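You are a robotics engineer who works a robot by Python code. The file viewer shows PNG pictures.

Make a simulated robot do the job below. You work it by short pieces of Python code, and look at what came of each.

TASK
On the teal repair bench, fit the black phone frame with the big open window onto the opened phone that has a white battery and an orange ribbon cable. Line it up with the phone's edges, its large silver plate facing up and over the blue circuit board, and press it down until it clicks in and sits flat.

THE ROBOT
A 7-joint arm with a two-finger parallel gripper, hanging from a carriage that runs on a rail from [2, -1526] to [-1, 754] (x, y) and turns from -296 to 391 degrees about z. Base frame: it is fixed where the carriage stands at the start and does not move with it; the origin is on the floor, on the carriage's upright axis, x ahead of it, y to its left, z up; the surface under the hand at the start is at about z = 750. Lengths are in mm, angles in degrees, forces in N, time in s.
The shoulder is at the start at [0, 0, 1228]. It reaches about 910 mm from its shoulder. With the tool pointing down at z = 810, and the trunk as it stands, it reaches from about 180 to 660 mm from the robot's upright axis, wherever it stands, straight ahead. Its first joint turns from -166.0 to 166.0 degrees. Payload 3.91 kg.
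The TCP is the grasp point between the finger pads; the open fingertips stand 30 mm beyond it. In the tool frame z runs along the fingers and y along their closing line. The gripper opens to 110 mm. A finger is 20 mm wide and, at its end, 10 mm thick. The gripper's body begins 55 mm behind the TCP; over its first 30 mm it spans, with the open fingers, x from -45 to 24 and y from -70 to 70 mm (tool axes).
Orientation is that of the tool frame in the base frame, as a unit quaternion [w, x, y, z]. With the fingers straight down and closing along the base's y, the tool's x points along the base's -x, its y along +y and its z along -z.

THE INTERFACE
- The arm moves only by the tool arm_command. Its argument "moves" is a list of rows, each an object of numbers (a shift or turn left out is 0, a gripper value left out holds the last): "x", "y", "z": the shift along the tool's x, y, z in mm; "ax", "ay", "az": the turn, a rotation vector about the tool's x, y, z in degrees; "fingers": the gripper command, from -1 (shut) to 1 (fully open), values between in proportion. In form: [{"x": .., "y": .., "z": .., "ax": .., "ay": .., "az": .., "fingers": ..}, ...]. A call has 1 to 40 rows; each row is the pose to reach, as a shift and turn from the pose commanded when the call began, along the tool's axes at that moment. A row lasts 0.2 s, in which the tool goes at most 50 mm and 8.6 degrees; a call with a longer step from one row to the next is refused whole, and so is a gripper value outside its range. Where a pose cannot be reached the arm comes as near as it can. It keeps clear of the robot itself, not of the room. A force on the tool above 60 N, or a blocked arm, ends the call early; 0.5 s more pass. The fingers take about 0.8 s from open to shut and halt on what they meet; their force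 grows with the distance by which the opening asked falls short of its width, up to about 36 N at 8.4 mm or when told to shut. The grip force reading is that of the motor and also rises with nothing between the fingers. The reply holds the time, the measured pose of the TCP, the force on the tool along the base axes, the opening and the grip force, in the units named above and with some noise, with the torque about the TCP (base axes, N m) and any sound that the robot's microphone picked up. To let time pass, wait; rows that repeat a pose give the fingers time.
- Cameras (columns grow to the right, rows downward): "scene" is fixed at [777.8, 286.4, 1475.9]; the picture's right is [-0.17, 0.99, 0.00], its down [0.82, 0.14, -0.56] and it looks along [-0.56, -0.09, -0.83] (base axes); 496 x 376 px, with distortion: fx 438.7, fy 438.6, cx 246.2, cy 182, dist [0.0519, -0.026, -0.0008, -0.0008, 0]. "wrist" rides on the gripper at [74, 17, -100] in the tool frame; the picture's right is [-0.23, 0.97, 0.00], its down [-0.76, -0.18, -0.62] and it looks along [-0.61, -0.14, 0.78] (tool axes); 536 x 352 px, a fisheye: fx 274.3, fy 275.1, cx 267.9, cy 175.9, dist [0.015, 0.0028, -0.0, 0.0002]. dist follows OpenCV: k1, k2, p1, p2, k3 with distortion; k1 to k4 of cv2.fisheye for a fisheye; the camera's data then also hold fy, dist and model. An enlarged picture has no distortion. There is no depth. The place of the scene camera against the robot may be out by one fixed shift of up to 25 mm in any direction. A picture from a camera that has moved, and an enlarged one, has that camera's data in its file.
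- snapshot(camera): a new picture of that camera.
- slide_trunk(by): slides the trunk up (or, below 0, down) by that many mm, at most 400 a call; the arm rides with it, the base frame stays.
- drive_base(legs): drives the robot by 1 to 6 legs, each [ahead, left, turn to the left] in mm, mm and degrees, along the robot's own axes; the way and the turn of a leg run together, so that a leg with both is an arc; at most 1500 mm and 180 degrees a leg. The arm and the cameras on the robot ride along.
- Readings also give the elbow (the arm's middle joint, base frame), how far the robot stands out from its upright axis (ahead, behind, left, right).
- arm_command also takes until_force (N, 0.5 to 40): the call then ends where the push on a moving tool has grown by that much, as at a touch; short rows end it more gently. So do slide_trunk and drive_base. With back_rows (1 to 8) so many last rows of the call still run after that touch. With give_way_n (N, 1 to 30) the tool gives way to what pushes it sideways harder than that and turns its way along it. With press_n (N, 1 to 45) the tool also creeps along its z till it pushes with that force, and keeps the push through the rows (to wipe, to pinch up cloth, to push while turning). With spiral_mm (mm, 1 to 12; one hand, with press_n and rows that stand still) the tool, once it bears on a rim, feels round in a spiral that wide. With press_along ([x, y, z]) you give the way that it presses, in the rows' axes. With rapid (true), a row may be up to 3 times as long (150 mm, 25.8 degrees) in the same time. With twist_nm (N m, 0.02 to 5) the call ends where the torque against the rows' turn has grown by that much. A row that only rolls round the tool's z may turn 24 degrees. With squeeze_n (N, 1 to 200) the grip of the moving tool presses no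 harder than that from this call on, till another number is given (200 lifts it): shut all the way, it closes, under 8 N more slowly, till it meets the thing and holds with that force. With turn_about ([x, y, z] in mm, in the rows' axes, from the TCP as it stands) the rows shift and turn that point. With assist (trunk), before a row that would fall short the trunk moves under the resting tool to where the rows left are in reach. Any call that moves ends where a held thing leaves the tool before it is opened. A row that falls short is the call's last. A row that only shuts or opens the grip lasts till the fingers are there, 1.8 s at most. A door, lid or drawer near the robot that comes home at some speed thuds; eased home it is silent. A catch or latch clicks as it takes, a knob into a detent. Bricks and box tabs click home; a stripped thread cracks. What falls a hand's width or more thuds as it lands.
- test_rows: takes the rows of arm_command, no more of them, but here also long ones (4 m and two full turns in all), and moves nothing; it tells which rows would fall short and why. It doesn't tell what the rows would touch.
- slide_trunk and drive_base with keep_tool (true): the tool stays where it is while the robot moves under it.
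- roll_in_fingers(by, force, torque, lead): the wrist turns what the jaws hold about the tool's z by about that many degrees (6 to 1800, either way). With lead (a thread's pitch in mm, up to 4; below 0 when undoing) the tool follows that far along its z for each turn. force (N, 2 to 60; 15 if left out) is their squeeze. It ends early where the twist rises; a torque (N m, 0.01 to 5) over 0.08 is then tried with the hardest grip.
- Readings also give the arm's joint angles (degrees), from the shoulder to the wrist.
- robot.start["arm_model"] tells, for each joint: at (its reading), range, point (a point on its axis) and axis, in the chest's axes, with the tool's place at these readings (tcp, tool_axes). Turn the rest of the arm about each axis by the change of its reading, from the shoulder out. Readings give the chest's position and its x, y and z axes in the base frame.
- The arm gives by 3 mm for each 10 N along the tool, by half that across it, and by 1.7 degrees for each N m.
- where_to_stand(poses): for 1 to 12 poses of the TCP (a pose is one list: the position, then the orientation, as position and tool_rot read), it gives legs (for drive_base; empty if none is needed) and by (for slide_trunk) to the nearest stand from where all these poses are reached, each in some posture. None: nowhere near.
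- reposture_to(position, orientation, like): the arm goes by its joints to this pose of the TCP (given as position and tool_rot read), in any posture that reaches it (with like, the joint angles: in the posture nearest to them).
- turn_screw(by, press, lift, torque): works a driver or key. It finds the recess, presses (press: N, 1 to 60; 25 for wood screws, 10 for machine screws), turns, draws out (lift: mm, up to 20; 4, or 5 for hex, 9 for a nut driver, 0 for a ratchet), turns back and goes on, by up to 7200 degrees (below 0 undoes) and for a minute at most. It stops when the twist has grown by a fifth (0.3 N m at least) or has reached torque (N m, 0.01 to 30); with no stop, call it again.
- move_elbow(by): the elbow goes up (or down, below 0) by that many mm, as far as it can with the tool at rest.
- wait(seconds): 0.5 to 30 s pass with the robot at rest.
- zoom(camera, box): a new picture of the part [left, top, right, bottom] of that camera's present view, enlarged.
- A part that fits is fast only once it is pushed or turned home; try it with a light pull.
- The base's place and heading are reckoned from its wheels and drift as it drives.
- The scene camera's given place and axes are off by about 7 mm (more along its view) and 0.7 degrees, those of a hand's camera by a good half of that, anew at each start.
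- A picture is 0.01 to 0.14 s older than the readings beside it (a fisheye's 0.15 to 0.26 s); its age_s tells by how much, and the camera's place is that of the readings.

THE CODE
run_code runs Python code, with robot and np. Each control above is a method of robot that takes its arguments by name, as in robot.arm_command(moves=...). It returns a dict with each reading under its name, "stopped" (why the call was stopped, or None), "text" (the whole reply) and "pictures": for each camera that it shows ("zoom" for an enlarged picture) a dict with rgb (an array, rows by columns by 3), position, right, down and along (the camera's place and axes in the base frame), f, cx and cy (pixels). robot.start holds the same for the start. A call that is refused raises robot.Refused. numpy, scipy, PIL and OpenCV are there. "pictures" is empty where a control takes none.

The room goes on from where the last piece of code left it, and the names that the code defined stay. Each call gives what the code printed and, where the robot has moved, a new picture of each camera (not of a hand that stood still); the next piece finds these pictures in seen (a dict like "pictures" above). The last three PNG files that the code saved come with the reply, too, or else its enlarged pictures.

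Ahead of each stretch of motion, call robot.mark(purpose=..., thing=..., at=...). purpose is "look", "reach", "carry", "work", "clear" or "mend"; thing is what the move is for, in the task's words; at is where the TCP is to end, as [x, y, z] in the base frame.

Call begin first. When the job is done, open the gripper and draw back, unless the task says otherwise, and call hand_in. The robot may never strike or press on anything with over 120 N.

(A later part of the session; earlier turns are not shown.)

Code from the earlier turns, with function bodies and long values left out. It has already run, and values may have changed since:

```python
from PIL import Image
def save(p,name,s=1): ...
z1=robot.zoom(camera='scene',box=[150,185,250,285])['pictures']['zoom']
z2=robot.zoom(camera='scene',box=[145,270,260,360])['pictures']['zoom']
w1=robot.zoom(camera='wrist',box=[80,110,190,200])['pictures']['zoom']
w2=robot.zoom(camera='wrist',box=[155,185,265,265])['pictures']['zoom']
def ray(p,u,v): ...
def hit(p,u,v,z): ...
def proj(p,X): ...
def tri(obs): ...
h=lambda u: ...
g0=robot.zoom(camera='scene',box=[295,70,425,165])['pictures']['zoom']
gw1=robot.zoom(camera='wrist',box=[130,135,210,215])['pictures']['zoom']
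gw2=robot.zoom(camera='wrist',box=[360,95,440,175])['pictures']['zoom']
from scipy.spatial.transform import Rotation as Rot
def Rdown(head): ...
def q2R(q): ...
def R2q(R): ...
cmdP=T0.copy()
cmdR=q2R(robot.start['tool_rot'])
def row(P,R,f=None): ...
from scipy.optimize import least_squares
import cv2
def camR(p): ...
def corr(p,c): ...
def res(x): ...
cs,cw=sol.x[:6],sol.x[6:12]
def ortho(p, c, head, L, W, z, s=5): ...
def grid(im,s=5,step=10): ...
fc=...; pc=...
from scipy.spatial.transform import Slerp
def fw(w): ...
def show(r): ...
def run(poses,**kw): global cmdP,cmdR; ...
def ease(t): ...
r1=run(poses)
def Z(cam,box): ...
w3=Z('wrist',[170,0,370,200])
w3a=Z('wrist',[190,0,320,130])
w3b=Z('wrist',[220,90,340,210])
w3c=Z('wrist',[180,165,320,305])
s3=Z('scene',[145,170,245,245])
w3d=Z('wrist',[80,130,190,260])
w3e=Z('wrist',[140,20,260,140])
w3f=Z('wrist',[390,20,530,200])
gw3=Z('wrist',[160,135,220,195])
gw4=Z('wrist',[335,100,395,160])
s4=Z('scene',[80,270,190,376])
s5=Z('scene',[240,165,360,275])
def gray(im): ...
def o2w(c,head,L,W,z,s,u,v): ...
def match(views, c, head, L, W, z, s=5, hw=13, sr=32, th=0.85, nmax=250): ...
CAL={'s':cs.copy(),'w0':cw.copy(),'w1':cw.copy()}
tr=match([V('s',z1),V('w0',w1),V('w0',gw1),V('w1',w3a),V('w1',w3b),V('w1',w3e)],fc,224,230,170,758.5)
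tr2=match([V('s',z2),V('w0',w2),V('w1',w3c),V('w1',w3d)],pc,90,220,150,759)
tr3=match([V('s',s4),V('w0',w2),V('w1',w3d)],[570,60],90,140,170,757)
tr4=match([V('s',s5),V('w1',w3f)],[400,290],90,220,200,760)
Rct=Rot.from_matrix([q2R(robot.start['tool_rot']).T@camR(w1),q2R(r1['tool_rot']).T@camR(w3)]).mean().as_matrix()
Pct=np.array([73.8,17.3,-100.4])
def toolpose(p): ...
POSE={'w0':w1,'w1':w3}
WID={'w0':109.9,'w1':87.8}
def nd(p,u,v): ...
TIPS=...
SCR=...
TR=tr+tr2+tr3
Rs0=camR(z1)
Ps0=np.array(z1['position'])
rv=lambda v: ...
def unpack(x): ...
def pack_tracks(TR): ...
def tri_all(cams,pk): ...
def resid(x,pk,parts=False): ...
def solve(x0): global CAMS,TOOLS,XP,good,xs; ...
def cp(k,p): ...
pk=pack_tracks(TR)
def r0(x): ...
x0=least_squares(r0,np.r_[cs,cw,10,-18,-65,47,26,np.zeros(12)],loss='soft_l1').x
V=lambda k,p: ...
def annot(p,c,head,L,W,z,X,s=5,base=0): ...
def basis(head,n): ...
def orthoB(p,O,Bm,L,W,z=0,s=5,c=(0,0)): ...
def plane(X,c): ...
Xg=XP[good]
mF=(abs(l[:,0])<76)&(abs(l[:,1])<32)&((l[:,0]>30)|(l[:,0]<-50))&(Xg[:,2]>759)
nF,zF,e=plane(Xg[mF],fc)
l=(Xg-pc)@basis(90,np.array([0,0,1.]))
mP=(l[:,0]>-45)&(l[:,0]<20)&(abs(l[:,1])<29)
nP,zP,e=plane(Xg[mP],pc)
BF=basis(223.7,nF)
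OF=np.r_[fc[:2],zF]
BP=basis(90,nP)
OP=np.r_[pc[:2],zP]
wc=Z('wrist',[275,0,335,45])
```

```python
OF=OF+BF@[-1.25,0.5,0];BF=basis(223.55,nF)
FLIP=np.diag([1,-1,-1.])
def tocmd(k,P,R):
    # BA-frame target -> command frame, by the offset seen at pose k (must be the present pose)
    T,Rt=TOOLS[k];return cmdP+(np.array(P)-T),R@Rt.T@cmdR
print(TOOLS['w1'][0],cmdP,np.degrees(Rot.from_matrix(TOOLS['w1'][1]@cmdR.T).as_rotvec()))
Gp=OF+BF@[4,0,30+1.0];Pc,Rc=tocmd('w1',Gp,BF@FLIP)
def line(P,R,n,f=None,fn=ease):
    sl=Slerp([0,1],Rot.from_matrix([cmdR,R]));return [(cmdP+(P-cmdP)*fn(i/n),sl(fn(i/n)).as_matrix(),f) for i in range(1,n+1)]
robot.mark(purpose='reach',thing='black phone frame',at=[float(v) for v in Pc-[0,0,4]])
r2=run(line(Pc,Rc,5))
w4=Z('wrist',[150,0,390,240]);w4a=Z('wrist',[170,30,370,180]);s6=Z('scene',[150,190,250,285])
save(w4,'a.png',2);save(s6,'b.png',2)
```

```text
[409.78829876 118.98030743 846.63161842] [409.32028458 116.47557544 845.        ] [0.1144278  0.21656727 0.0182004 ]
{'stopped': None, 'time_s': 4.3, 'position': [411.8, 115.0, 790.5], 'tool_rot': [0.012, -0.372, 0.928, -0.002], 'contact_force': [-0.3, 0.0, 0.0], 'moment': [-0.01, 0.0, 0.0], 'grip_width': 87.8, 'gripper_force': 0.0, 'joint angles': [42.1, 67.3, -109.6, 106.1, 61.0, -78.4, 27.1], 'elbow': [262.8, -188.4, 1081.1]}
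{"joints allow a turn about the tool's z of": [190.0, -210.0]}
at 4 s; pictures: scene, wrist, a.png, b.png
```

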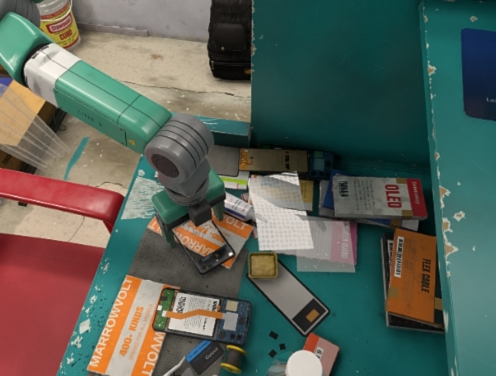

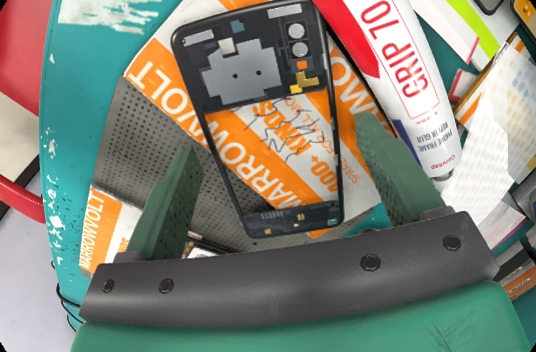

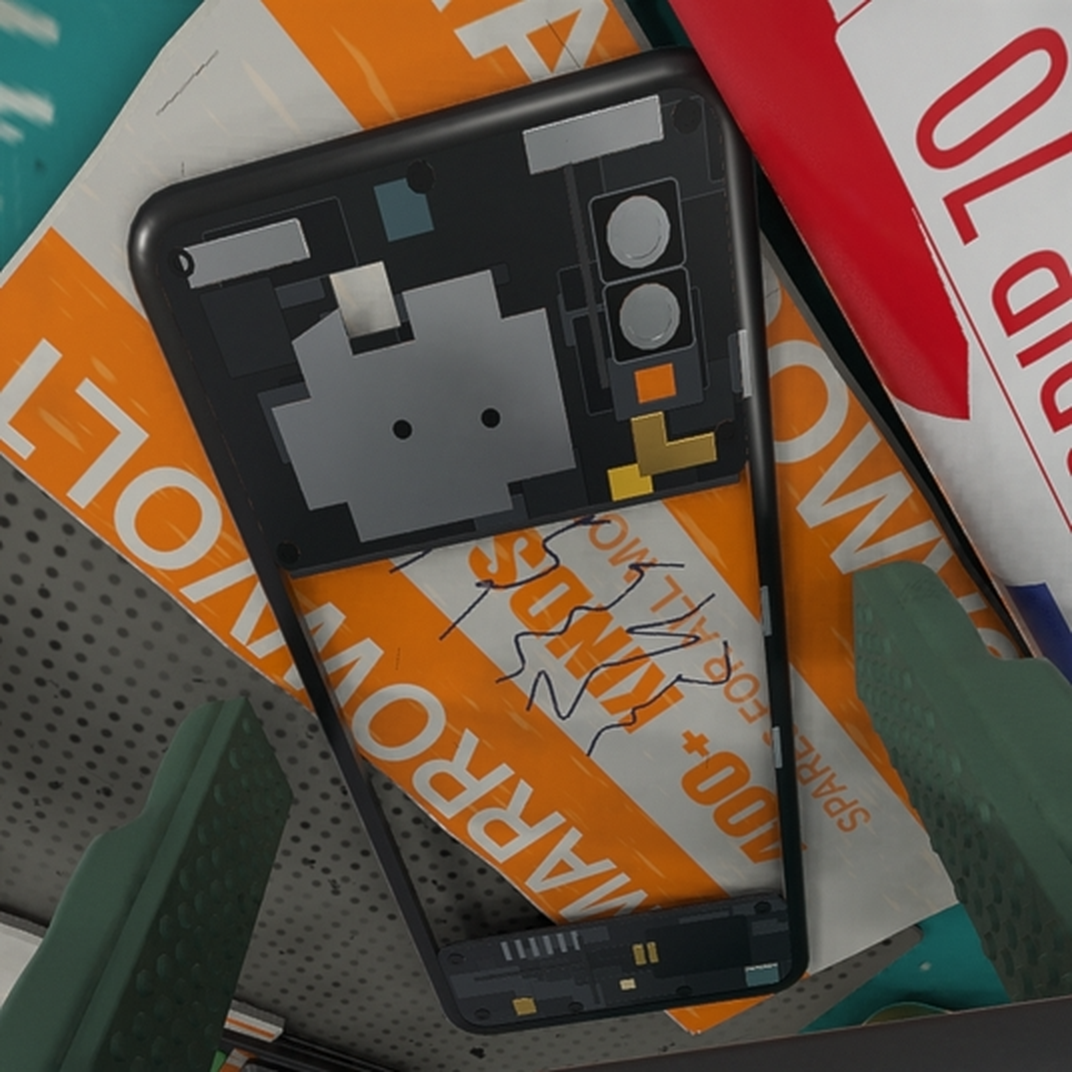

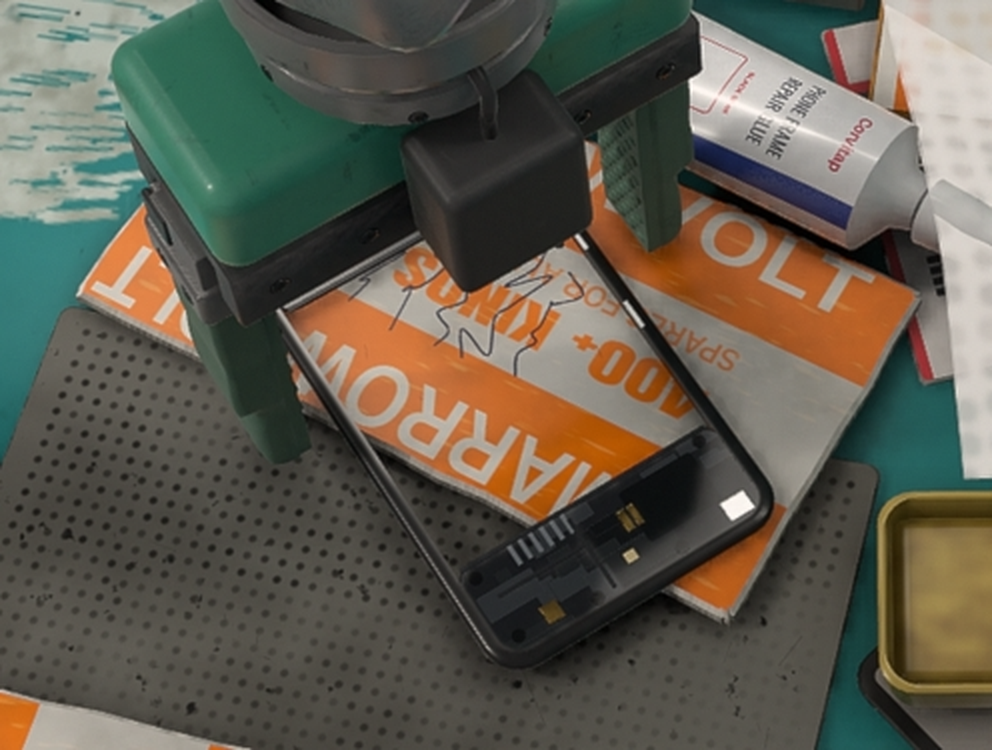

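```python
def addpose(k,p,w):
    global xs,CAMS,TOOLS
    POSE[k]=p;WID[k]=w;xs=np.r_[xs,xs[-6:]];CAMS,TOOLS=unpack(xs)
addpose('w2',w4,87.8)
TIPS=[t for t in TIPS if t[5]!=(279,627)]
TIPS+=[('w2','s',s6,-1,1,(647,254))]
SCR+=[('w2',s6,-1,0,(279,286)),('w2',s6,-1,1,(372,236)),('w2',s6,1,0,(666,72))]
w4b=Z('wrist',[70,170,160,270])
t5=match([V('w2',w4),V('s',z1),V('w0',w1),V('w0',gw1),V('w1',w3a),V('w1',w3b),V('w1',w3e)],fc,224,230,170,758.5,sr=22)
t6=match([V('s',s4),V('w1',w3d),V('w2',w4b)],[570,60],90,140,170,757,nmax=80)
print(len(t5),len(t6));TR=tr+tr2+t5+t6
solve(xs)
Xg=XP[good];l=(Xg-OF)@BF
mF=(abs(l[:,0])<76)&(abs(l[:,1])<32)&((l[:,0]>30)|(l[:,0]<-50))&(l[:,2]>-1.5)
print(plane(Xg[mF],OF),OF,mF.sum())
Image.fromarray(annot(cp('s',z1),fc,224,200,150,758.5,XP[good],base=750)).save('a.png')
nF,zF,_=plane(Xg[mF],OF);OF[2]=zF;BF=basis(223.55,nF)
print(BF.T@(TOOLS['w2'][0]-OF),np.degrees(Rot.from_matrix((BF@FLIP).T@TOOLS['w2'][1]).as_rotvec()))
Image.fromarray(np.vstack([grid(orthoB(cp(k,p),OF,BF,170,100,-1.0,6),6) for k,p in(('s',z1),('w2',w4))])).save('b.png')
```

```text
153 13
[-1.366e+01 -1.093e+01  1.204e+01 -2.700e-01 -2.000e-01 -1.100e-01
 -3.790e+00 -4.790e+00  1.900e+00  1.700e-01  3.000e-02 -3.700e-01
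  9.720e+00 -2.397e+01 -6.334e+01  4.566e+01  2.504e+01]
[[ 0.18 -1.07 -1.3   0.03 -0.06  0.01]
 [ 1.   -0.34 -0.65  0.02 -0.    0.02]
 [-1.16  1.43  1.95  0.01  0.1  -0.08]]
cost 310.69564939644056 median 0.029507063447646555 good 0.9385342789598109
[1.4 1.  1.3 1.6 1.5 1.4 1.6 1.7 1.1 1.1 2.1 2.  2.  3.9 0.5 0.6 0.5 0.8
 2.5 3.  3.2 4.  4.1 4.5]
(array([-0.02046965, -0.00405304,  1.        ]), np.float64(759.2322319328215), np.float64(0.12648107405921444)) [413.45623843 119.74608772 760.64017521] 18
[ 4.72597838  1.0950849  34.08865956] [ 0.0716743  -0.18008463 -0.18662339]
at 4 s; pictures: a.png, b.png
```

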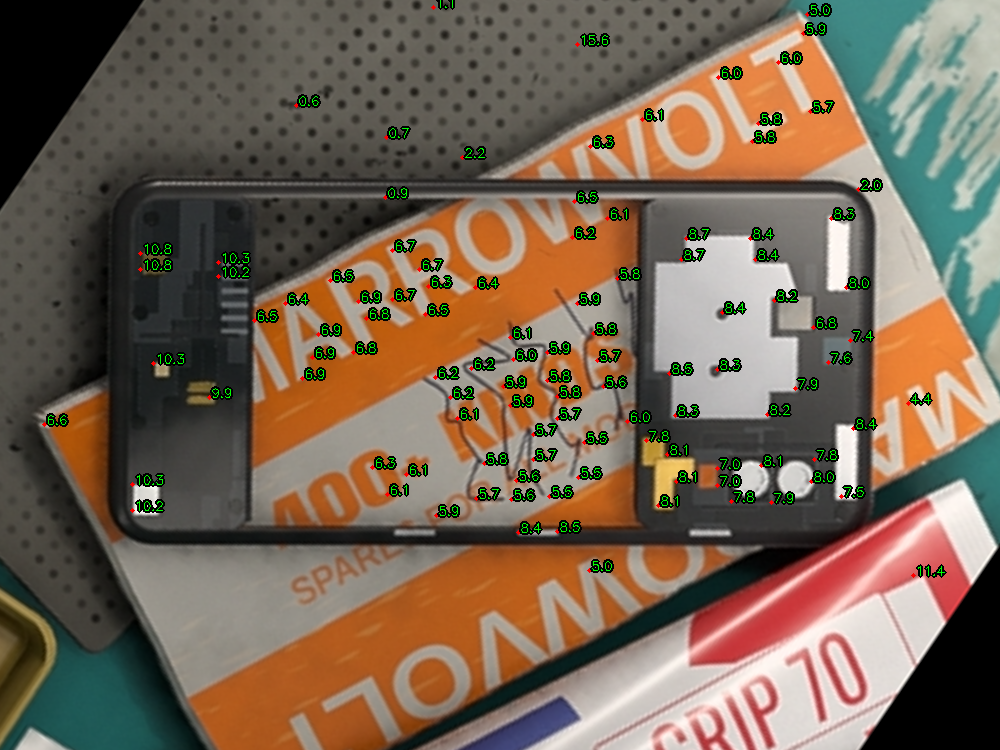

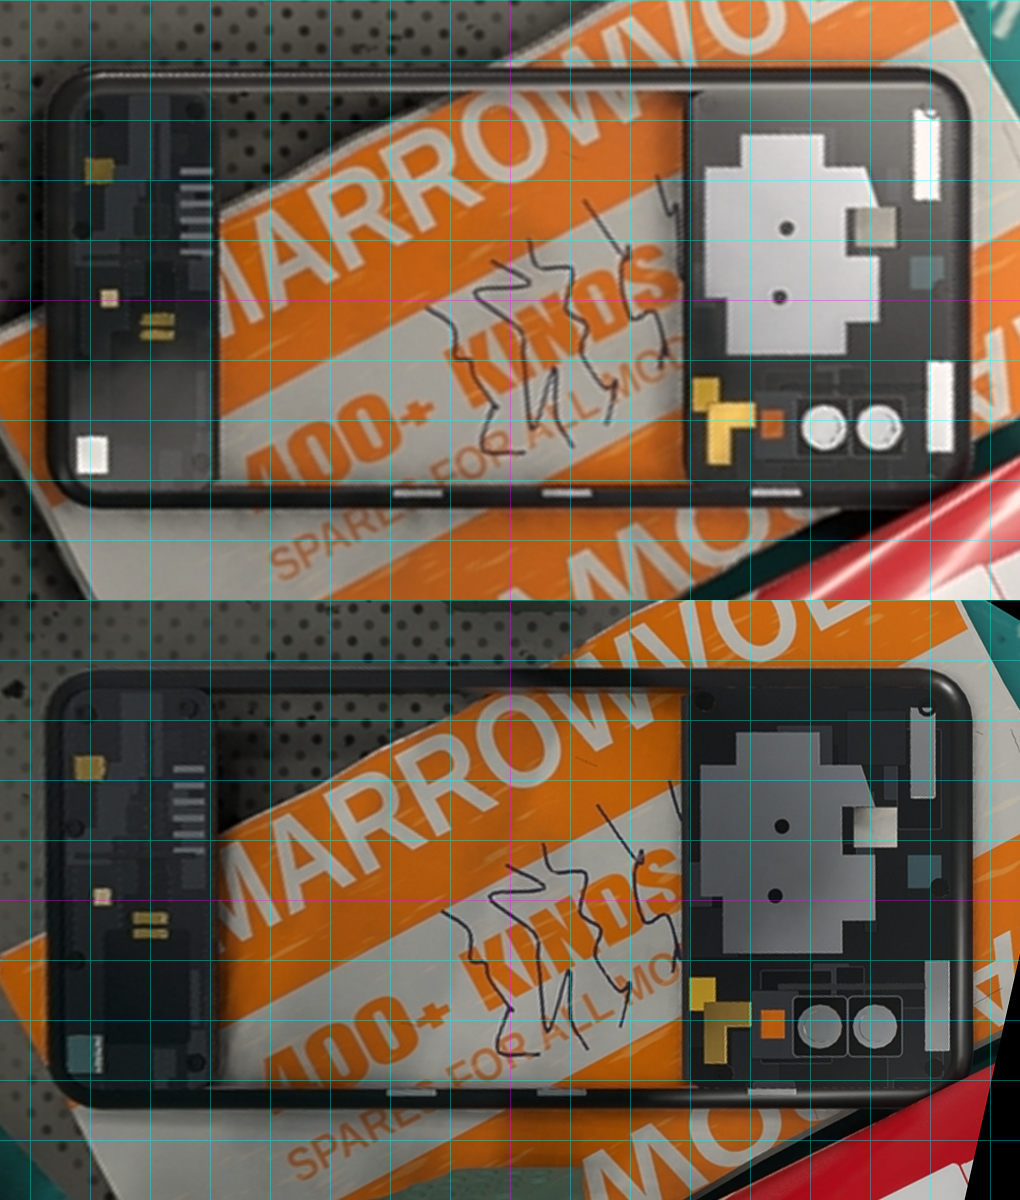

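```python
w4n=Z('wrist',[150,0,390,240]);s6n=Z('scene',[150,190,250,285])
def flow(a,b):
    A=cv2.cvtColor(np.asarray(a['rgb']).astype(np.uint8),cv2.COLOR_RGB2GRAY);Bq=cv2.cvtColor(np.asarray(b['rgb']).astype(np.uint8),cv2.COLOR_RGB2GRAY)
    p=cv2.goodFeaturesToTrack(A,150,0.03,10);q,st,_=cv2.calcOpticalFlowPyrLK(A,Bq,p,None)
    d=(q-p).reshape(-1,2);return np.round(np.percentile(d,[5,50,95],axis=0),2)
print(flow(w4,w4n),flow(s6,s6n))
for p in(w3,w4,w4b,w4n):print({a:b for a,b in p.items() if a!='rgb'},toolpose(p)[0])
print(cmdP)
```

```text
[[-0.29 -0.25]
 [ 0.02 -0.  ]
 [ 0.33  0.31]] [[-0.01 -0.01]
 [-0.   -0.  ]
 [ 0.01  0.01]]
{'position': array([345.2,  79.3, 946.6]), 'right': array([-0.5095,  0.8604,  0.0031]), 'down': array([0.6757, 0.3979, 0.6206]), 'along': array([ 0.5327,  0.3183, -0.7841]), 'f': 605.1, 'cx': 261.6, 'cy': 475.5, 'age_s': 0.197} [410.08078576 118.03820962 846.02304064]
{'position': array([343.5,  75. , 889.8]), 'right': array([-0.5095,  0.8605, -0.0082]), 'down': array([0.6574, 0.3954, 0.6413]), 'along': array([ 0.5551,  0.3213, -0.7672]), 'f': 492.2, 'cx': 262.3, 'cy': 401.8, 'age_s': 0.205} [411.2516862  114.12672864 791.28757377]
{'position': array([343.5,  75. , 889.8]), 'right': array([-0.5095,  0.8605, -0.0082]), 'down': array([0.6574, 0.3954, 0.6413]), 'along': array([ 0.5551,  0.3213, -0.7672]), 'f': 1075.5, 'cx': 981.0, 'cy': 48.9, 'age_s': 0.205} [411.2516862  114.12672864 791.28757377]
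{'position': array([343.5,  75. , 889.8]), 'right': array([-0.5095,  0.8605, -0.0082]), 'down': array([0.6574, 0.3954, 0.6413]), 'along': array([ 0.5551,  0.3213, -0.7672]), 'f': 492.2, 'cx': 262.3, 'cy': 401.8, 'age_s': 0.205} [411.2516862  114.12672864 791.28757377]
[409.44617152 114.36987989 789.93117778]
at 4 s; pictures: 039_zoom.png, 040_zoom.png
```

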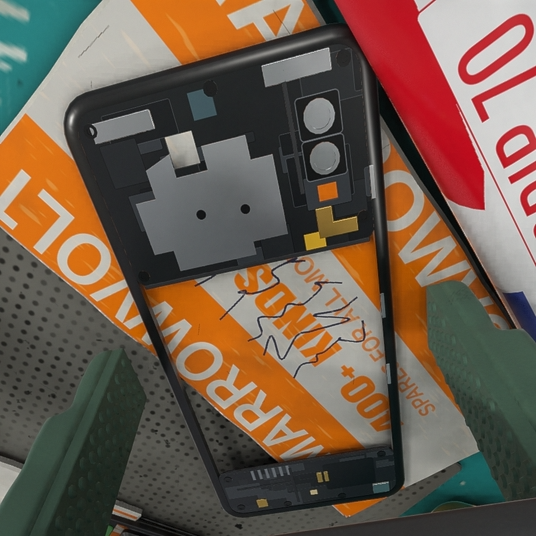

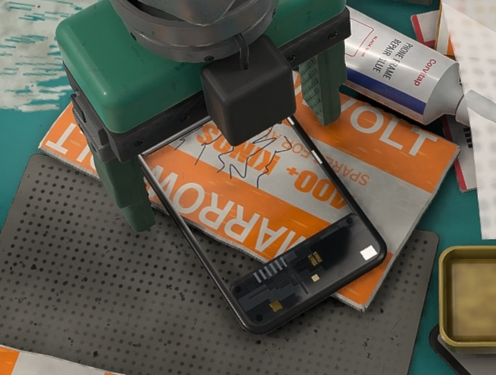

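```python
LOOSE={'w2'}
addpose('w2s',w4,87.8);xs[-6:]=0
TIPS=[(('w2s',)+t[1:]) if t[0]=='w2' else t for t in TIPS];SCR=[(('w2s',)+t[1:]) if t[0]=='w2' else t for t in SCR]
def resid(x,pk,parts=False):
    cams,tools=unpack(x);X,e=tri_all(cams,pk)
    e=e/0.08;e=e/np.sqrt(1+np.sum(e*e,1,keepdims=True)/4)
    r=[]
    for k,c,p,sx,sy,uv in TIPS:
        T,R=tools[k];o,Rc=cams['s' if c=='s' else k]
        r+=list(np.cross(T+R@[sx*x[12],sy*WID[k]/2,30]-o,Rc@nd(p,h(uv[0]),h(uv[1])))/0.4)
    for k,p,sy,j,uv in SCR:
        T,R=tools[k];o,Rc=cams['s']
        r+=list(np.cross(T+R@[x[13],sy*x[15+j],x[14]]-o,Rc@nd(p,h(uv[0]),h(uv[1])))/0.3)
    sg=np.array([[.6,.6,.6,.1,.1,.1]]*len(POSE))*np.array([[15 if k in LOOSE else 1] for k in POSE])
    pr=np.r_[x[:3]/15,x[3:6]/0.6,x[6:9]/3,x[9:12]/0.35,(x[12]-10)/0.5,(x[13]+18)/10,(x[14]+65)/20,(x[17:].reshape(-1,6)/sg).ravel()]
    if parts:return X,e,np.array(r),pr
    return np.r_[e.ravel(),r,pr]
solve(xs)
Xg=XP[good];l=(Xg-OF)@BF
mF=(abs(l[:,0])<76)&(abs(l[:,1])<32)&((l[:,0]>30)|(l[:,0]<-50))&(l[:,2]>-1.5)
nF,zF,e=plane(Xg[mF],OF);OF[2]=zF;BF=basis(223.55,nF);print(nF,zF,e)
for k in('w2','w2s'):print(BF.T@(TOOLS[k][0]-OF),np.degrees(Rot.from_matrix((BF@FLIP).T@TOOLS[k][1]).as_rotvec()))
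Image.fromarray(np.vstack([grid(orthoB(cp(k,p),OF,BF,170,100,-1.0,6),6) for k,p in(('s',z1),('w2',w4))])).save('b.png')
```

```text
[-1.515e+01 -1.027e+01  1.346e+01 -1.900e-01 -9.000e-02 -7.000e-02
 -3.860e+00 -4.570e+00  2.740e+00  2.700e-01  1.000e-02 -3.100e-01
  9.570e+00 -2.275e+01 -6.206e+01  4.570e+01  2.488e+01]
[[ 0.55 -1.32 -0.65 -0.03 -0.04  0.  ]
 [ 0.46 -0.13  0.43  0.01  0.04 -0.01]
 [-1.88  1.58  3.24  0.03  0.13 -0.1 ]
 [-0.97  1.48  0.21 -0.04 -0.02  0.01]]
cost 237.25429864075028 median 0.029572038949720016 good 0.9385342789598109
[1.  0.6 0.4 0.5 1.3 1.1 0.7 0.6 1.5 0.8 1.5 0.8 1.1 0.3 0.5 1.3 0.4 0.8
 0.4 0.5 0.8 0.5 1.1 0.5]
[-0.02015805 -0.00353564  1.        ] 760.0396888860979 0.37585729354231706
[ 5.15478588  0.50880488 34.5728004 ] [ 0.02577224 -0.2109008  -0.16256321]
[ 4.62193054  1.1698996  31.52631113] [ 0.18100691 -0.26793812 -0.27471318]
at 4 s; pictures: b.png
```

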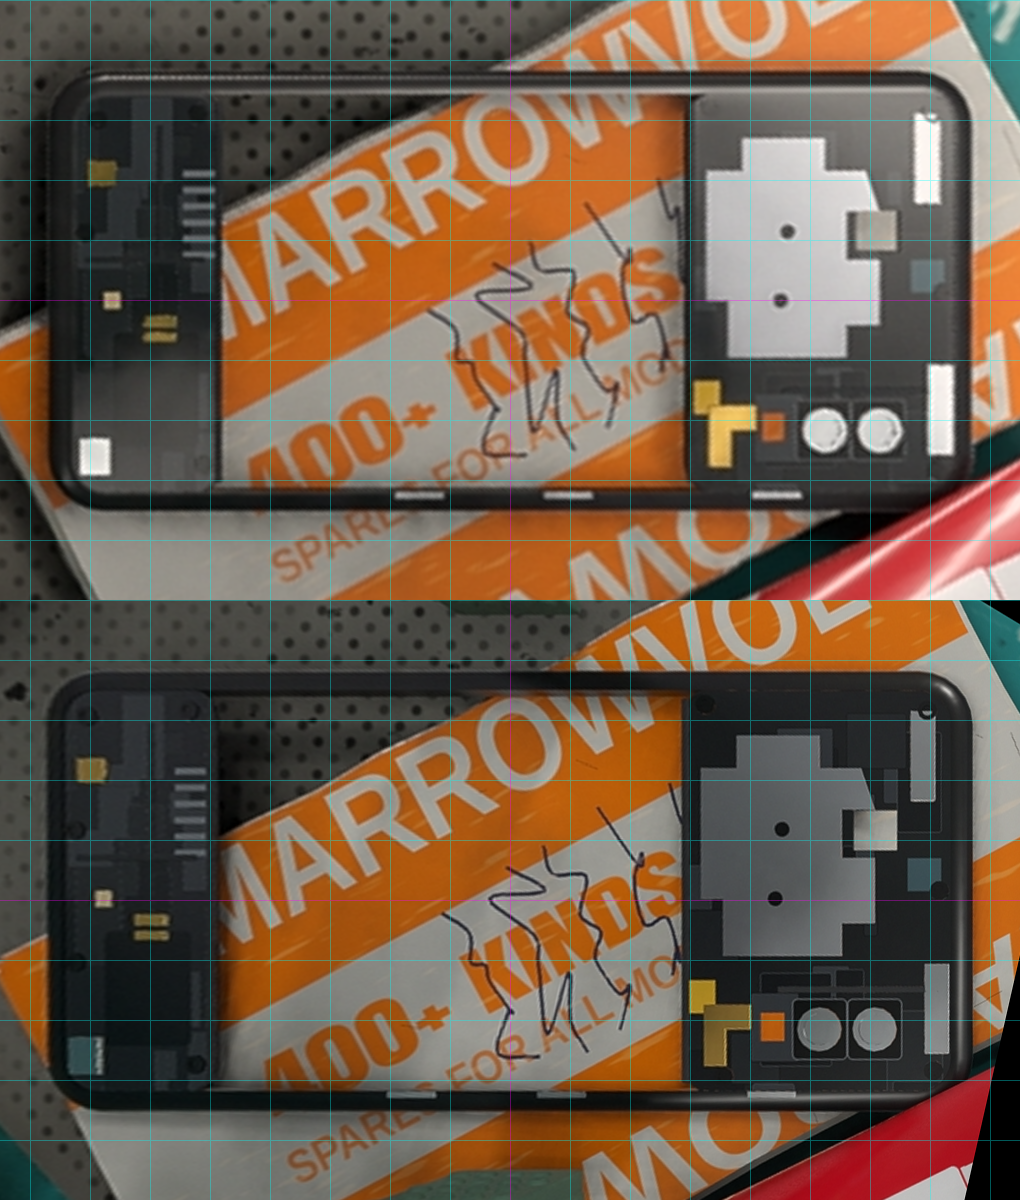

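```python
OF=OF+BF@[0.1,1.55,0]
Rg=cmdR@rv([-0.1,0.2,0.2])
P0=cmdP.copy()
steps=[1.0,1.8,2.4,3.0,3.5,4.0,4.5,5.0,5.5]
poses=[(P0+BF@[0,0.5*min(1,d/2),-d],Rg,fw(87.8-7*min(1,d/1.8))) for d in steps]
r3=run(poses,until_force=2.5);print(r3['text'])
w5=Z('wrist',[150,0,390,240]);s7=Z('scene',[150,190,250,285]);save(w5,'a.png',2);save(s7,'b.png',2)
```

```text
{'stopped': "stopped in row 8: the force on the tool changed by as much as was asked; the commanded pose now lies on the row's line, as far along as the tool got", 'time_s': 6.4, 'position': [411.0, 115.7, 786.0], 'tool_rot': [0.008, -0.369, 0.93, -0.002], 'contact_force': [-0.6, -0.5, -0.2], 'moment': [0.0, 0.0, -0.01], 'grip_width': 81.2, 'gripper_force': 0.1, 'joint angles': [42.0, 66.8, -109.7, 105.4, 61.1, -78.3, 27.2], 'elbow': [262.3, -189.4, 1075.7]}
{"joints allow a turn about the tool's z of": [190.0, -210.0], 'stopped in row 8': "the force on the tool changed by as much as was asked; the commanded pose now lies on the row's line, as far along as the tool got"}
time_s: 6.4
position: [411.0, 115.7, 786.0]
tool_rot: [0.008, -0.369, 0.93, -0.002]
contact_force: [-0.6, -0.5, -0.2]
moment: [0.0, 0.0, -0.01]
grip_width: 81.2
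gripper_force: 0.1
joint angles: [42.0, 66.8, -109.7, 105.4, 61.1, -78.3, 27.2]
elbow: [262.3, -189.4, 1075.7]
joints allow a turn about the tool's z of: [190.0, -210.0]
trunk travel left (down, up): [-150.0, 430.0]
robot x, y, heading: [2.8, -2.9, 0.1]
stands out: [465.0, 100.0, 172.0, 255.0]
chest position: [-0.5, 1.6, 1227.7]
chest axes: [[1.0, 0.0, 0.0], [0.0, 1.0, 0.0], [0.0, 0.0, 1.0]]
stopped in row 8: the force on the tool changed by as much as was asked; the commanded pose now lies on the row's line, as far along as the tool got
at 6 s; pictures: scene, wrist, a.png, b.png
```

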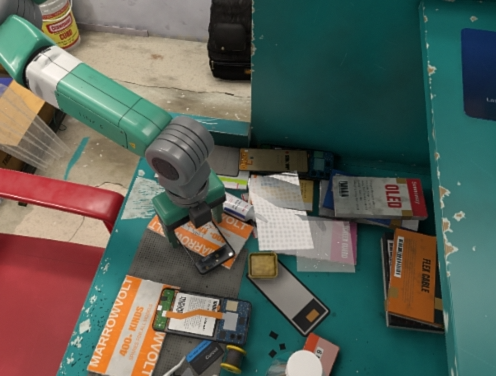

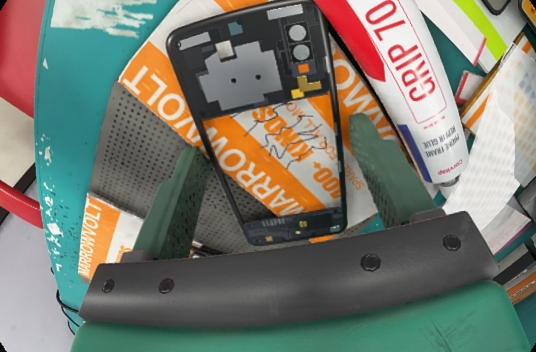

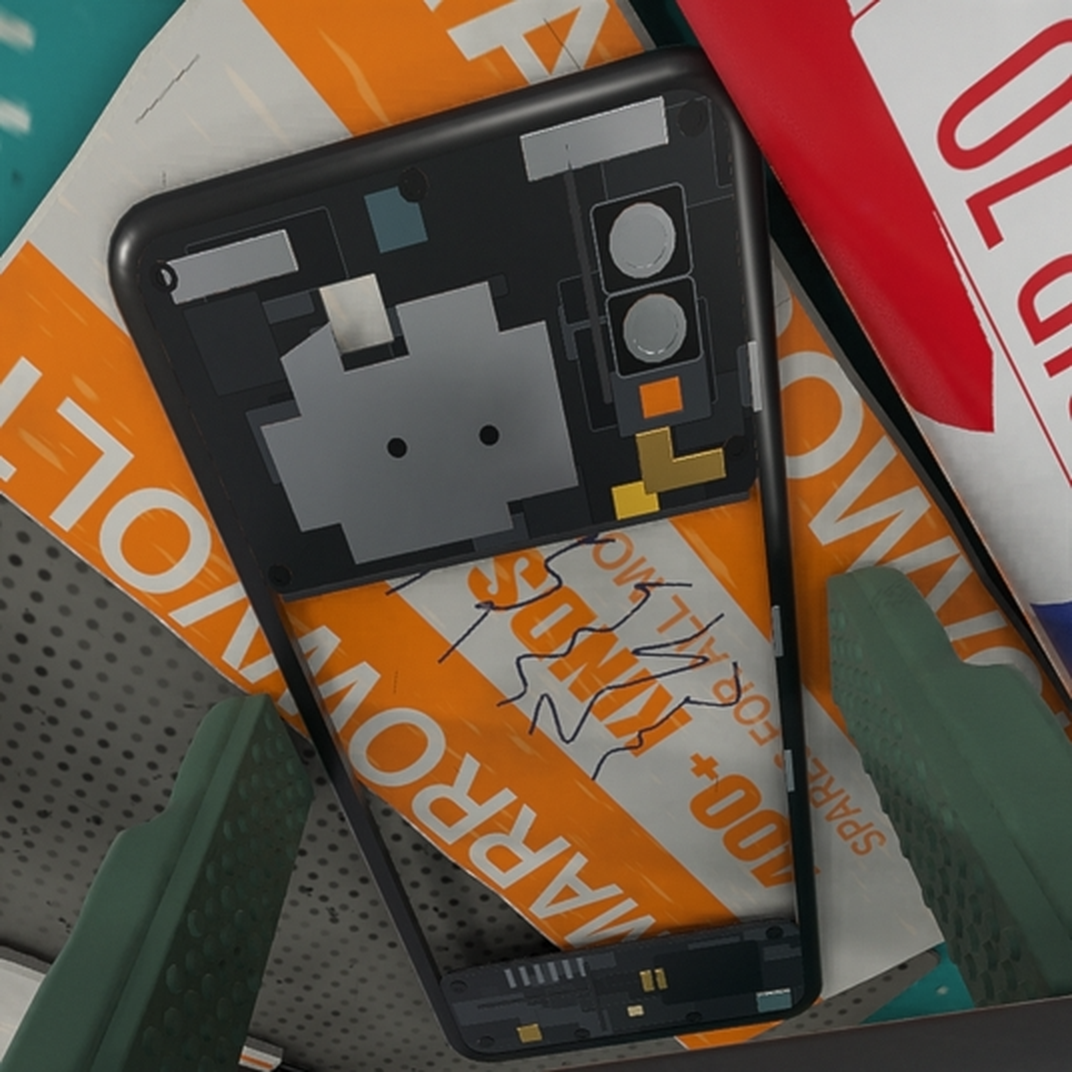

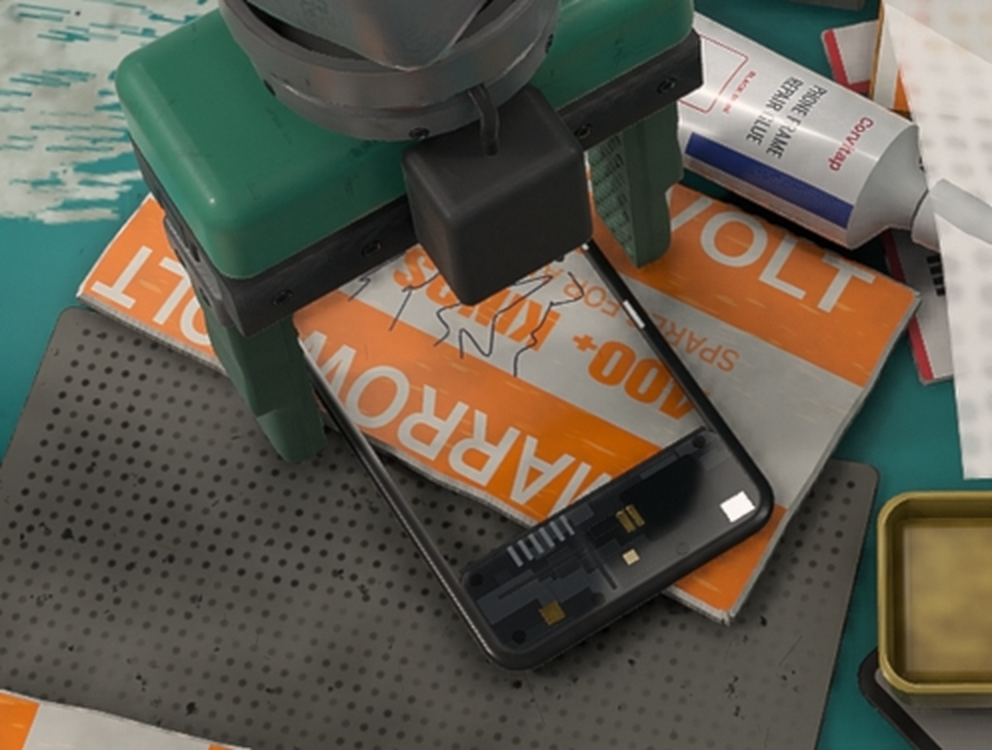

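```python
cmdP=P0+BF@[0,0.5,-4.3]
addpose('w3',w5,81.2);xs[-6:]=0;CAMS,TOOLS=unpack(xs)
TIPS+=[('w3','s',s7,-1,1,(637,268))]
SCR+=[('w3',s7,-1,0,(282,298)),('w3',s7,-1,1,(373,247)),('w3',s7,1,0,(666,85))]
t7=match([V('w3',w5),V('w2',w4),V('s',z1),V('w0',w1),V('w0',gw1),V('w1',w3a),V('w1',w3b),V('w1',w3e)],fc,224,230,170,758.5,sr=22,nmax=160)
TR+=t7;solve(xs)
Xg=XP[good];l=(Xg-OF)@BF
mF=(abs(l[:,0])<76)&(abs(l[:,1])<32)&((l[:,0]>30)|(l[:,0]<-50))&(l[:,2]>-1.5)
nF,zF,e=plane(Xg[mF],OF);OF[2]=zF;BF=basis(223.55,nF);print(nF,zF,e)
for k in('w3',):print(TOOLS[k][0],cmdP,BF.T@(TOOLS[k][0]-OF),np.degrees(Rot.from_matrix((BF@FLIP).T@TOOLS[k][1]).as_rotvec()))
Image.fromarray(np.vstack([grid(orthoB(cp(k,p),OF,BF,170,100,z,6),6) for k,p,z in(('w3',w5,-1.5),('w3',w5,-3))])).save('b.png')
```

```text
[-1.398e+01 -1.046e+01  1.373e+01 -2.200e-01 -1.800e-01 -5.000e-02
 -3.720e+00 -4.920e+00  2.690e+00  1.300e-01 -4.000e-02 -3.400e-01
  9.570e+00 -2.335e+01 -6.279e+01  4.557e+01  2.480e+01]
[[ 0.67 -1.31 -0.96 -0.02  0.01  0.04]
 [ 0.84 -0.02  0.59 -0.08  0.11  0.02]
 [-1.42  1.65  3.43 -0.07  0.21 -0.06]
 [-0.81  1.32  0.19 -0.03 -0.03 -0.  ]
 [-0.66  0.03  0.18  0.11 -0.12 -0.05]]
cost 339.4785183415146 median 0.03441814746402839 good 0.9365942028985508
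[1.1 0.6 0.5 0.5 1.3 1.1 0.8 0.7 1.2 0.9 1.7 0.8 1.1 0.2 0.5 0.3 1.2 0.5
 0.6 1.3 1.4 1.6 0.7 1.  0.6 1.8 1.3 0.9]
[-2.23344137e-02 -5.69946008e-04  1.00000000e+00] 760.277248466161 0.34563795232423156
[410.30828186 115.53539441 787.88558447] [409.87723463 114.02265002 785.63773906] [ 4.62400107 -0.25239199 27.69567945] [-0.24083066 -0.07252621  0.27165557]
at 6 s; pictures: b.png
```

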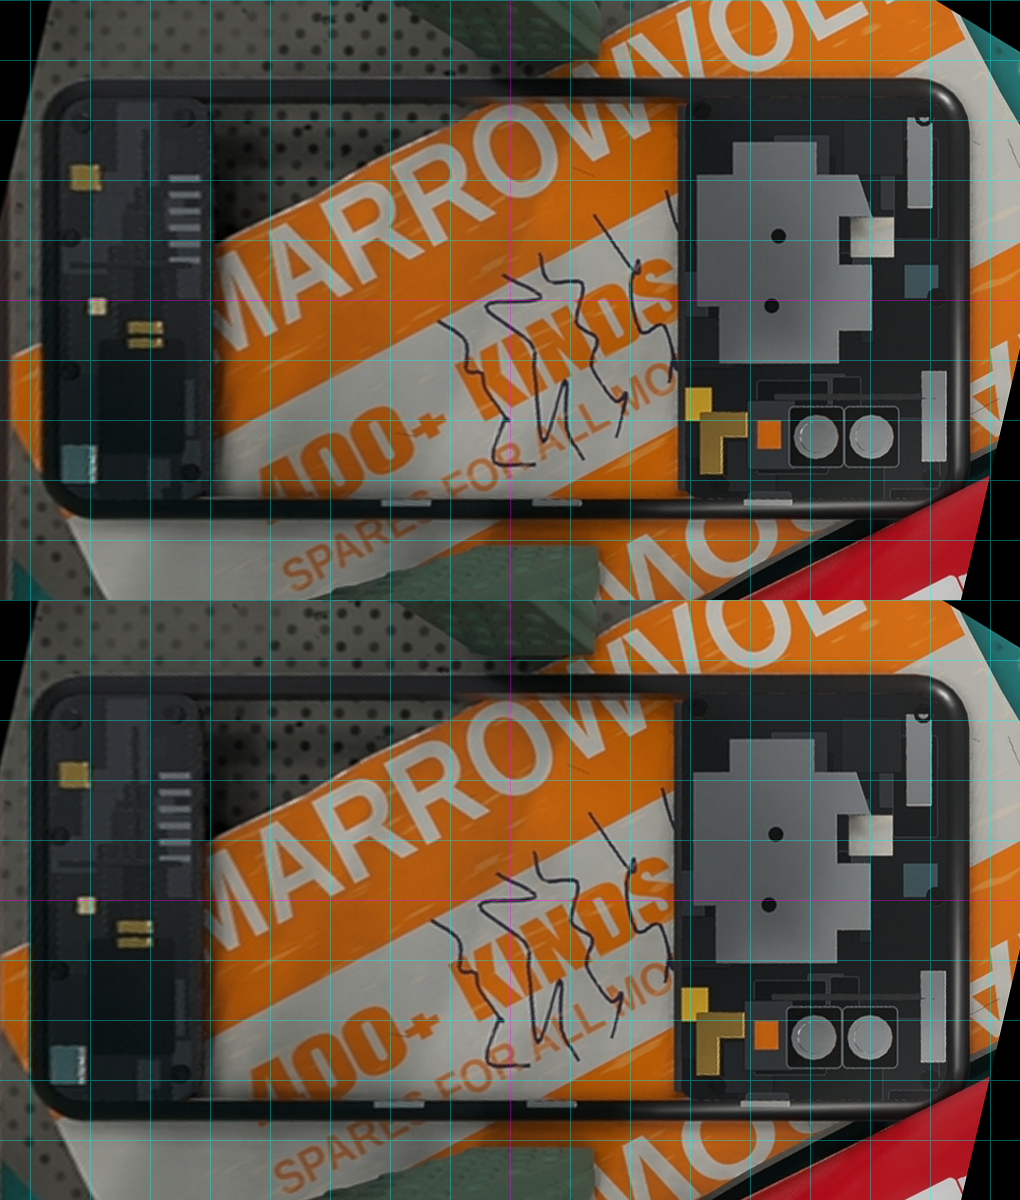

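```python
r4=run([(cmdP,cmdR,-1)],squeeze_n=15);print(r4['text'])
w6=Z('wrist',[150,0,390,240]);s8=Z('scene',[150,190,250,285]);save(w6,'a.png',2);save(s8,'b.png',2)
```

```text
{'stopped': None, 'time_s': 7.2, 'position': [411.1, 115.7, 786.0], 'tool_rot': [0.008, -0.369, 0.93, -0.002], 'contact_force': [0.1, -0.7, 0.6], 'moment': [0.02, 0.01, 0.0], 'grip_width': 73.2, 'gripper_force': 12.5, 'joint angles': [42.0, 66.8, -109.7, 105.4, 61.1, -78.3, 27.2], 'elbow': [262.3, -189.4, 1075.7]}
{'mean force': [-0.13, -0.11, -0.07], "joints allow a turn about the tool's z of": [190.0, -210.0]}
time_s: 7.2
position: [411.1, 115.7, 786.0]
tool_rot: [0.008, -0.369, 0.93, -0.002]
contact_force: [0.1, -0.7, 0.6]
mean force: [-0.13, -0.11, -0.07]
moment: [0.02, 0.01, 0.0]
grip_width: 73.2
gripper_force: 12.5
joint angles: [42.0, 66.8, -109.7, 105.4, 61.1, -78.3, 27.2]
elbow: [262.3, -189.4, 1075.7]
joints allow a turn about the tool's z of: [190.0, -210.0]
trunk travel left (down, up): [-150.0, 430.0]
robot x, y, heading: [2.8, -2.9, 0.1]
stands out: [465.0, 100.0, 172.0, 255.0]
chest position: [-0.5, 1.6, 1227.7]
chest axes: [[1.0, 0.0, 0.0], [0.0, 1.0, 0.0], [0.0, 0.0, 1.0]]
at 7 s; pictures: scene, wrist, a.png, b.png
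```

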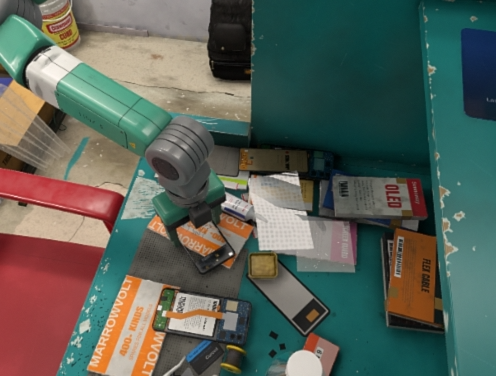

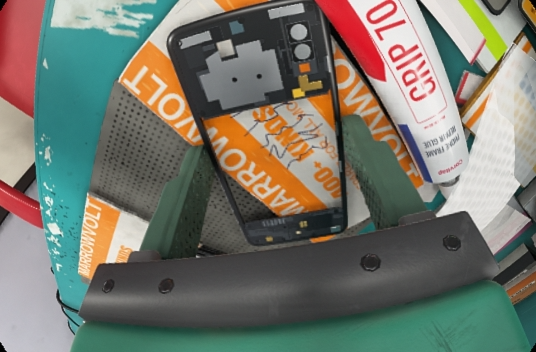

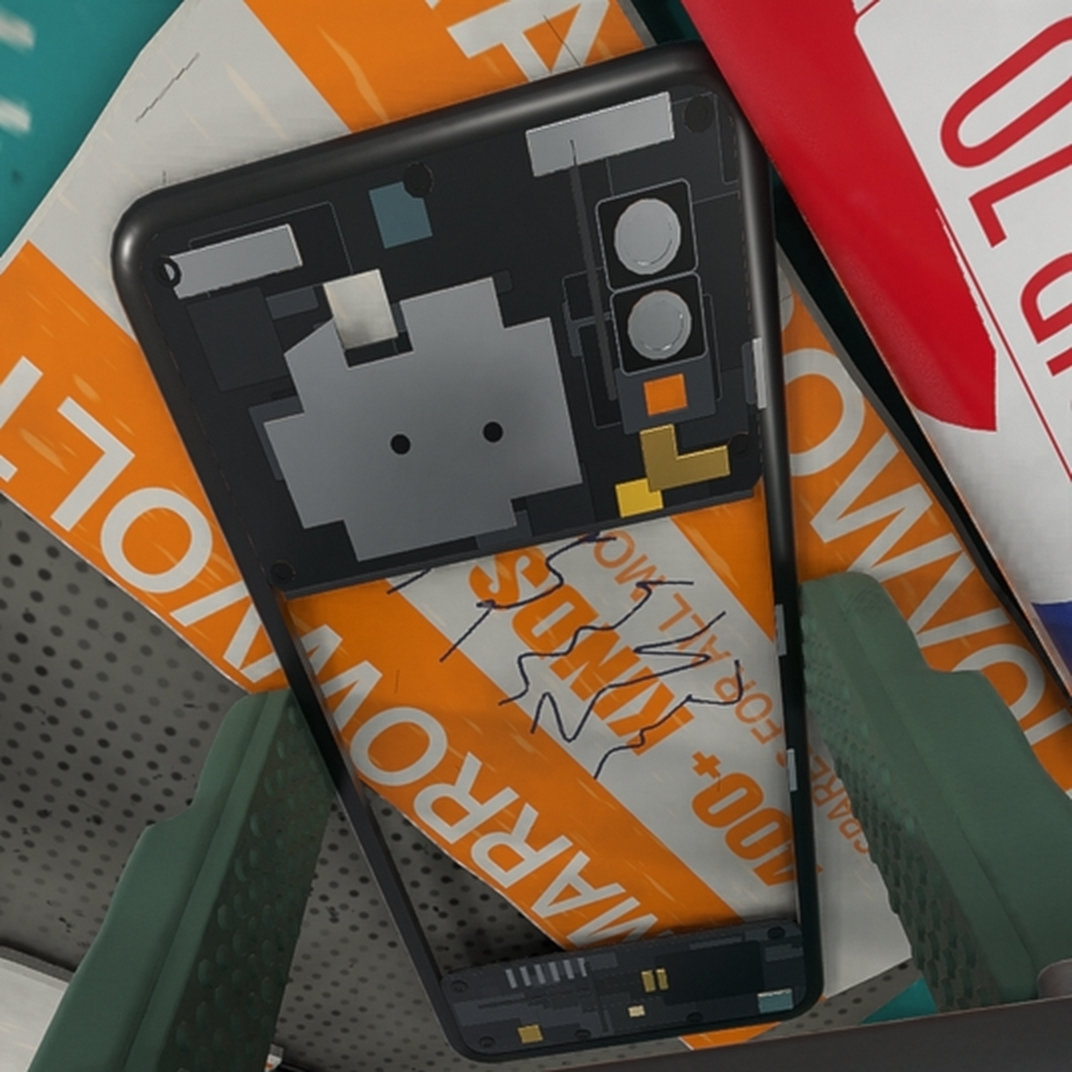

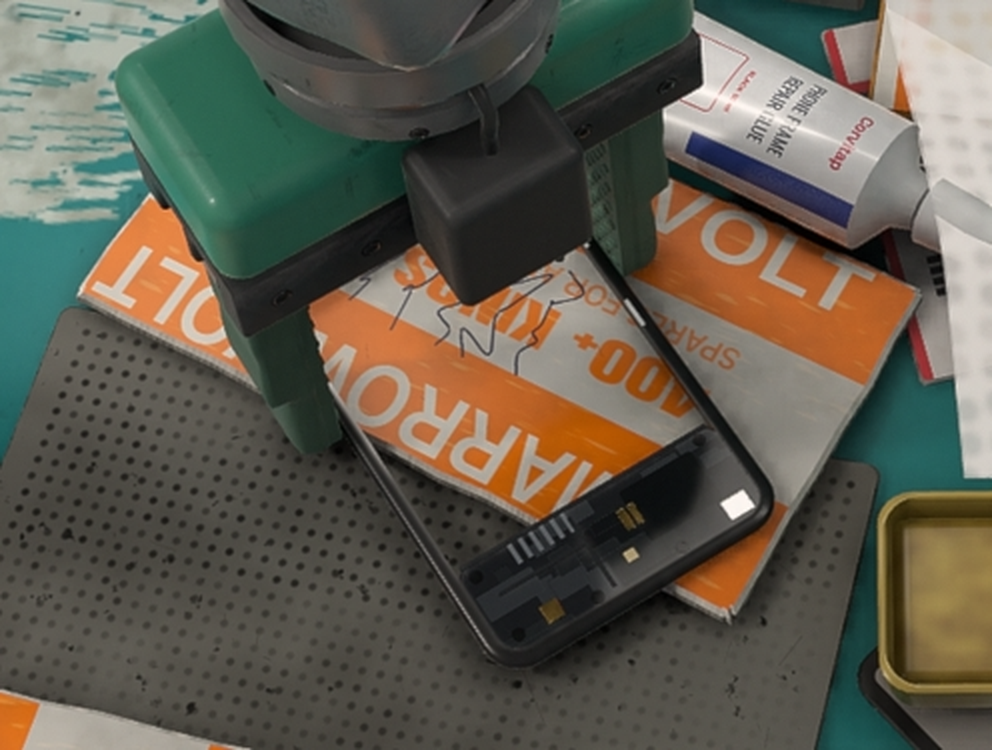

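```python
Xg=XP[good];l=(Xg-pc)@basis(90,np.array([0,0,1.]))
mP=(l[:,0]>-45)&(l[:,0]<20)&(abs(l[:,1])<28)
nP,zP,e=plane(Xg[mP],pc);BP=basis(90,nP);OP=np.r_[pc[:2],zP]
Q=np.array([hit(cp('s',z2),u/2,v/2,zP-1.5+dz) for (u,v),dz in zip([(165,138),(915,258),(858,630),(65,495)],(1.6,-1.6,-1.6,1.6))]);print(Q.mean(0),nP,zP)
OP[:2]=Q.mean(0)[:2]
Ph,Rh=tocmd('w3',OP+BP@[4.6,0,27.7+3+18],BP@FLIP);print(Ph)
S=cmdP.copy();R0=cmdR.copy()
poses=[(S+d,R0,None) for d in([1.5,-0.4,0.5],[4.5,-1.3,1.2],[8.5,-2.3,3],[12,-3,10],[15,-3,22])]
A=poses[-1][0];C1=A+[8,0,70];C2=Ph+[0,0,70]
sl=Slerp([0,1],Rot.from_matrix([R0,Rh]))
n=23;wv=np.array([.15,.5,.85]+[1]*13+[.85,.55,.25,.05,0,0,0]);rot=np.cumsum(wv)/wv.sum()
tv=np.array([1]*18+[.9,.7,.4,.12,.02]);tt=np.cumsum(tv)/tv.sum()
for t,q in zip(tt,rot):
    poses.append(((1-t)**3*A+3*t*(1-t)**2*C1+3*t*t*(1-t)*C2+t**3*Ph,sl(min(q,1)).as_matrix(),None))
print(np.round([p[0] for p in poses]).tolist(),134/wv.sum())
tst=robot.test_rows(moves=[row(*p) for p in poses]);print(tst['text'])
if 'every row' in tst['text']:
    robot.mark(purpose='carry',thing='black phone frame',at=[float(v) for v in Ph-[0,0,18]])
    r5=run(poses)
    w7=Z('wrist',[150,0,390,240]);s9=Z('scene',[145,260,260,360]);save(w7,'a.png',2);save(s9,'b.png',2)
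```

```text
[557.77619081 162.21310994 758.4910192 ] [-1.31833491e-04  2.34311179e-02  1.00000000e+00] 759.9910191954091
[557.33872505 166.43988565 806.32205673]
[[411.0, 114.0, 786.0], [414.0, 113.0, 787.0], [418.0, 112.0, 789.0], [422.0, 111.0, 796.0], [425.0, 111.0, 808.0], [427.0, 111.0, 818.0], [430.0, 113.0, 826.0], [435.0, 114.0, 834.0], [442.0, 117.0, 841.0], [449.0, 120.0, 847.0], [457.0, 123.0, 851.0], [465.0, 126.0, 855.0], [474.0, 130.0, 857.0], [484.0, 134.0, 859.0], [493.0, 138.0, 859.0], [503.0, 143.0, 859.0], [512.0, 147.0, 857.0], [521.0, 150.0, 855.0], [529.0, 154.0, 851.0], [537.0, 157.0, 846.0], [544.0, 160.0, 841.0], [549.0, 163.0, 834.0], [553.0, 165.0, 826.0], [556.0, 166.0, 818.0], [557.0, 166.0, 812.0], [557.0, 166.0, 808.0], [557.0, 166.0, 807.0], [557.0, 166.0, 806.0]] 8.271604938271606
every row is in reach
{'stopped': 'stopped in row 9: the held thing left the tool; the commanded pose is now the measured one', 'time_s': 9.3, 'position': [441.4, 116.1, 841.4], 'tool_rot': [0.009, -0.208, 0.978, -0.005], 'contact_force': [0.2, -0.3, -0.5], 'moment': [-0.02, 0.0, -0.01], 'grip_width': 65.9, 'gripper_force': 0.0, 'joint angles': [40.3, 68.6, -101.2, 104.5, 65.4, -85.1, 43.3], 'elbow': [273.6, -183.3, 1091.2]}
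{"joints allow a turn about the tool's z of": [150.0, -220.0], 'stopped in row 9': 'the held thing left the tool; the commanded pose is now the measured one'}
at 9 s; pictures: scene, wrist, a.png, b.png
```

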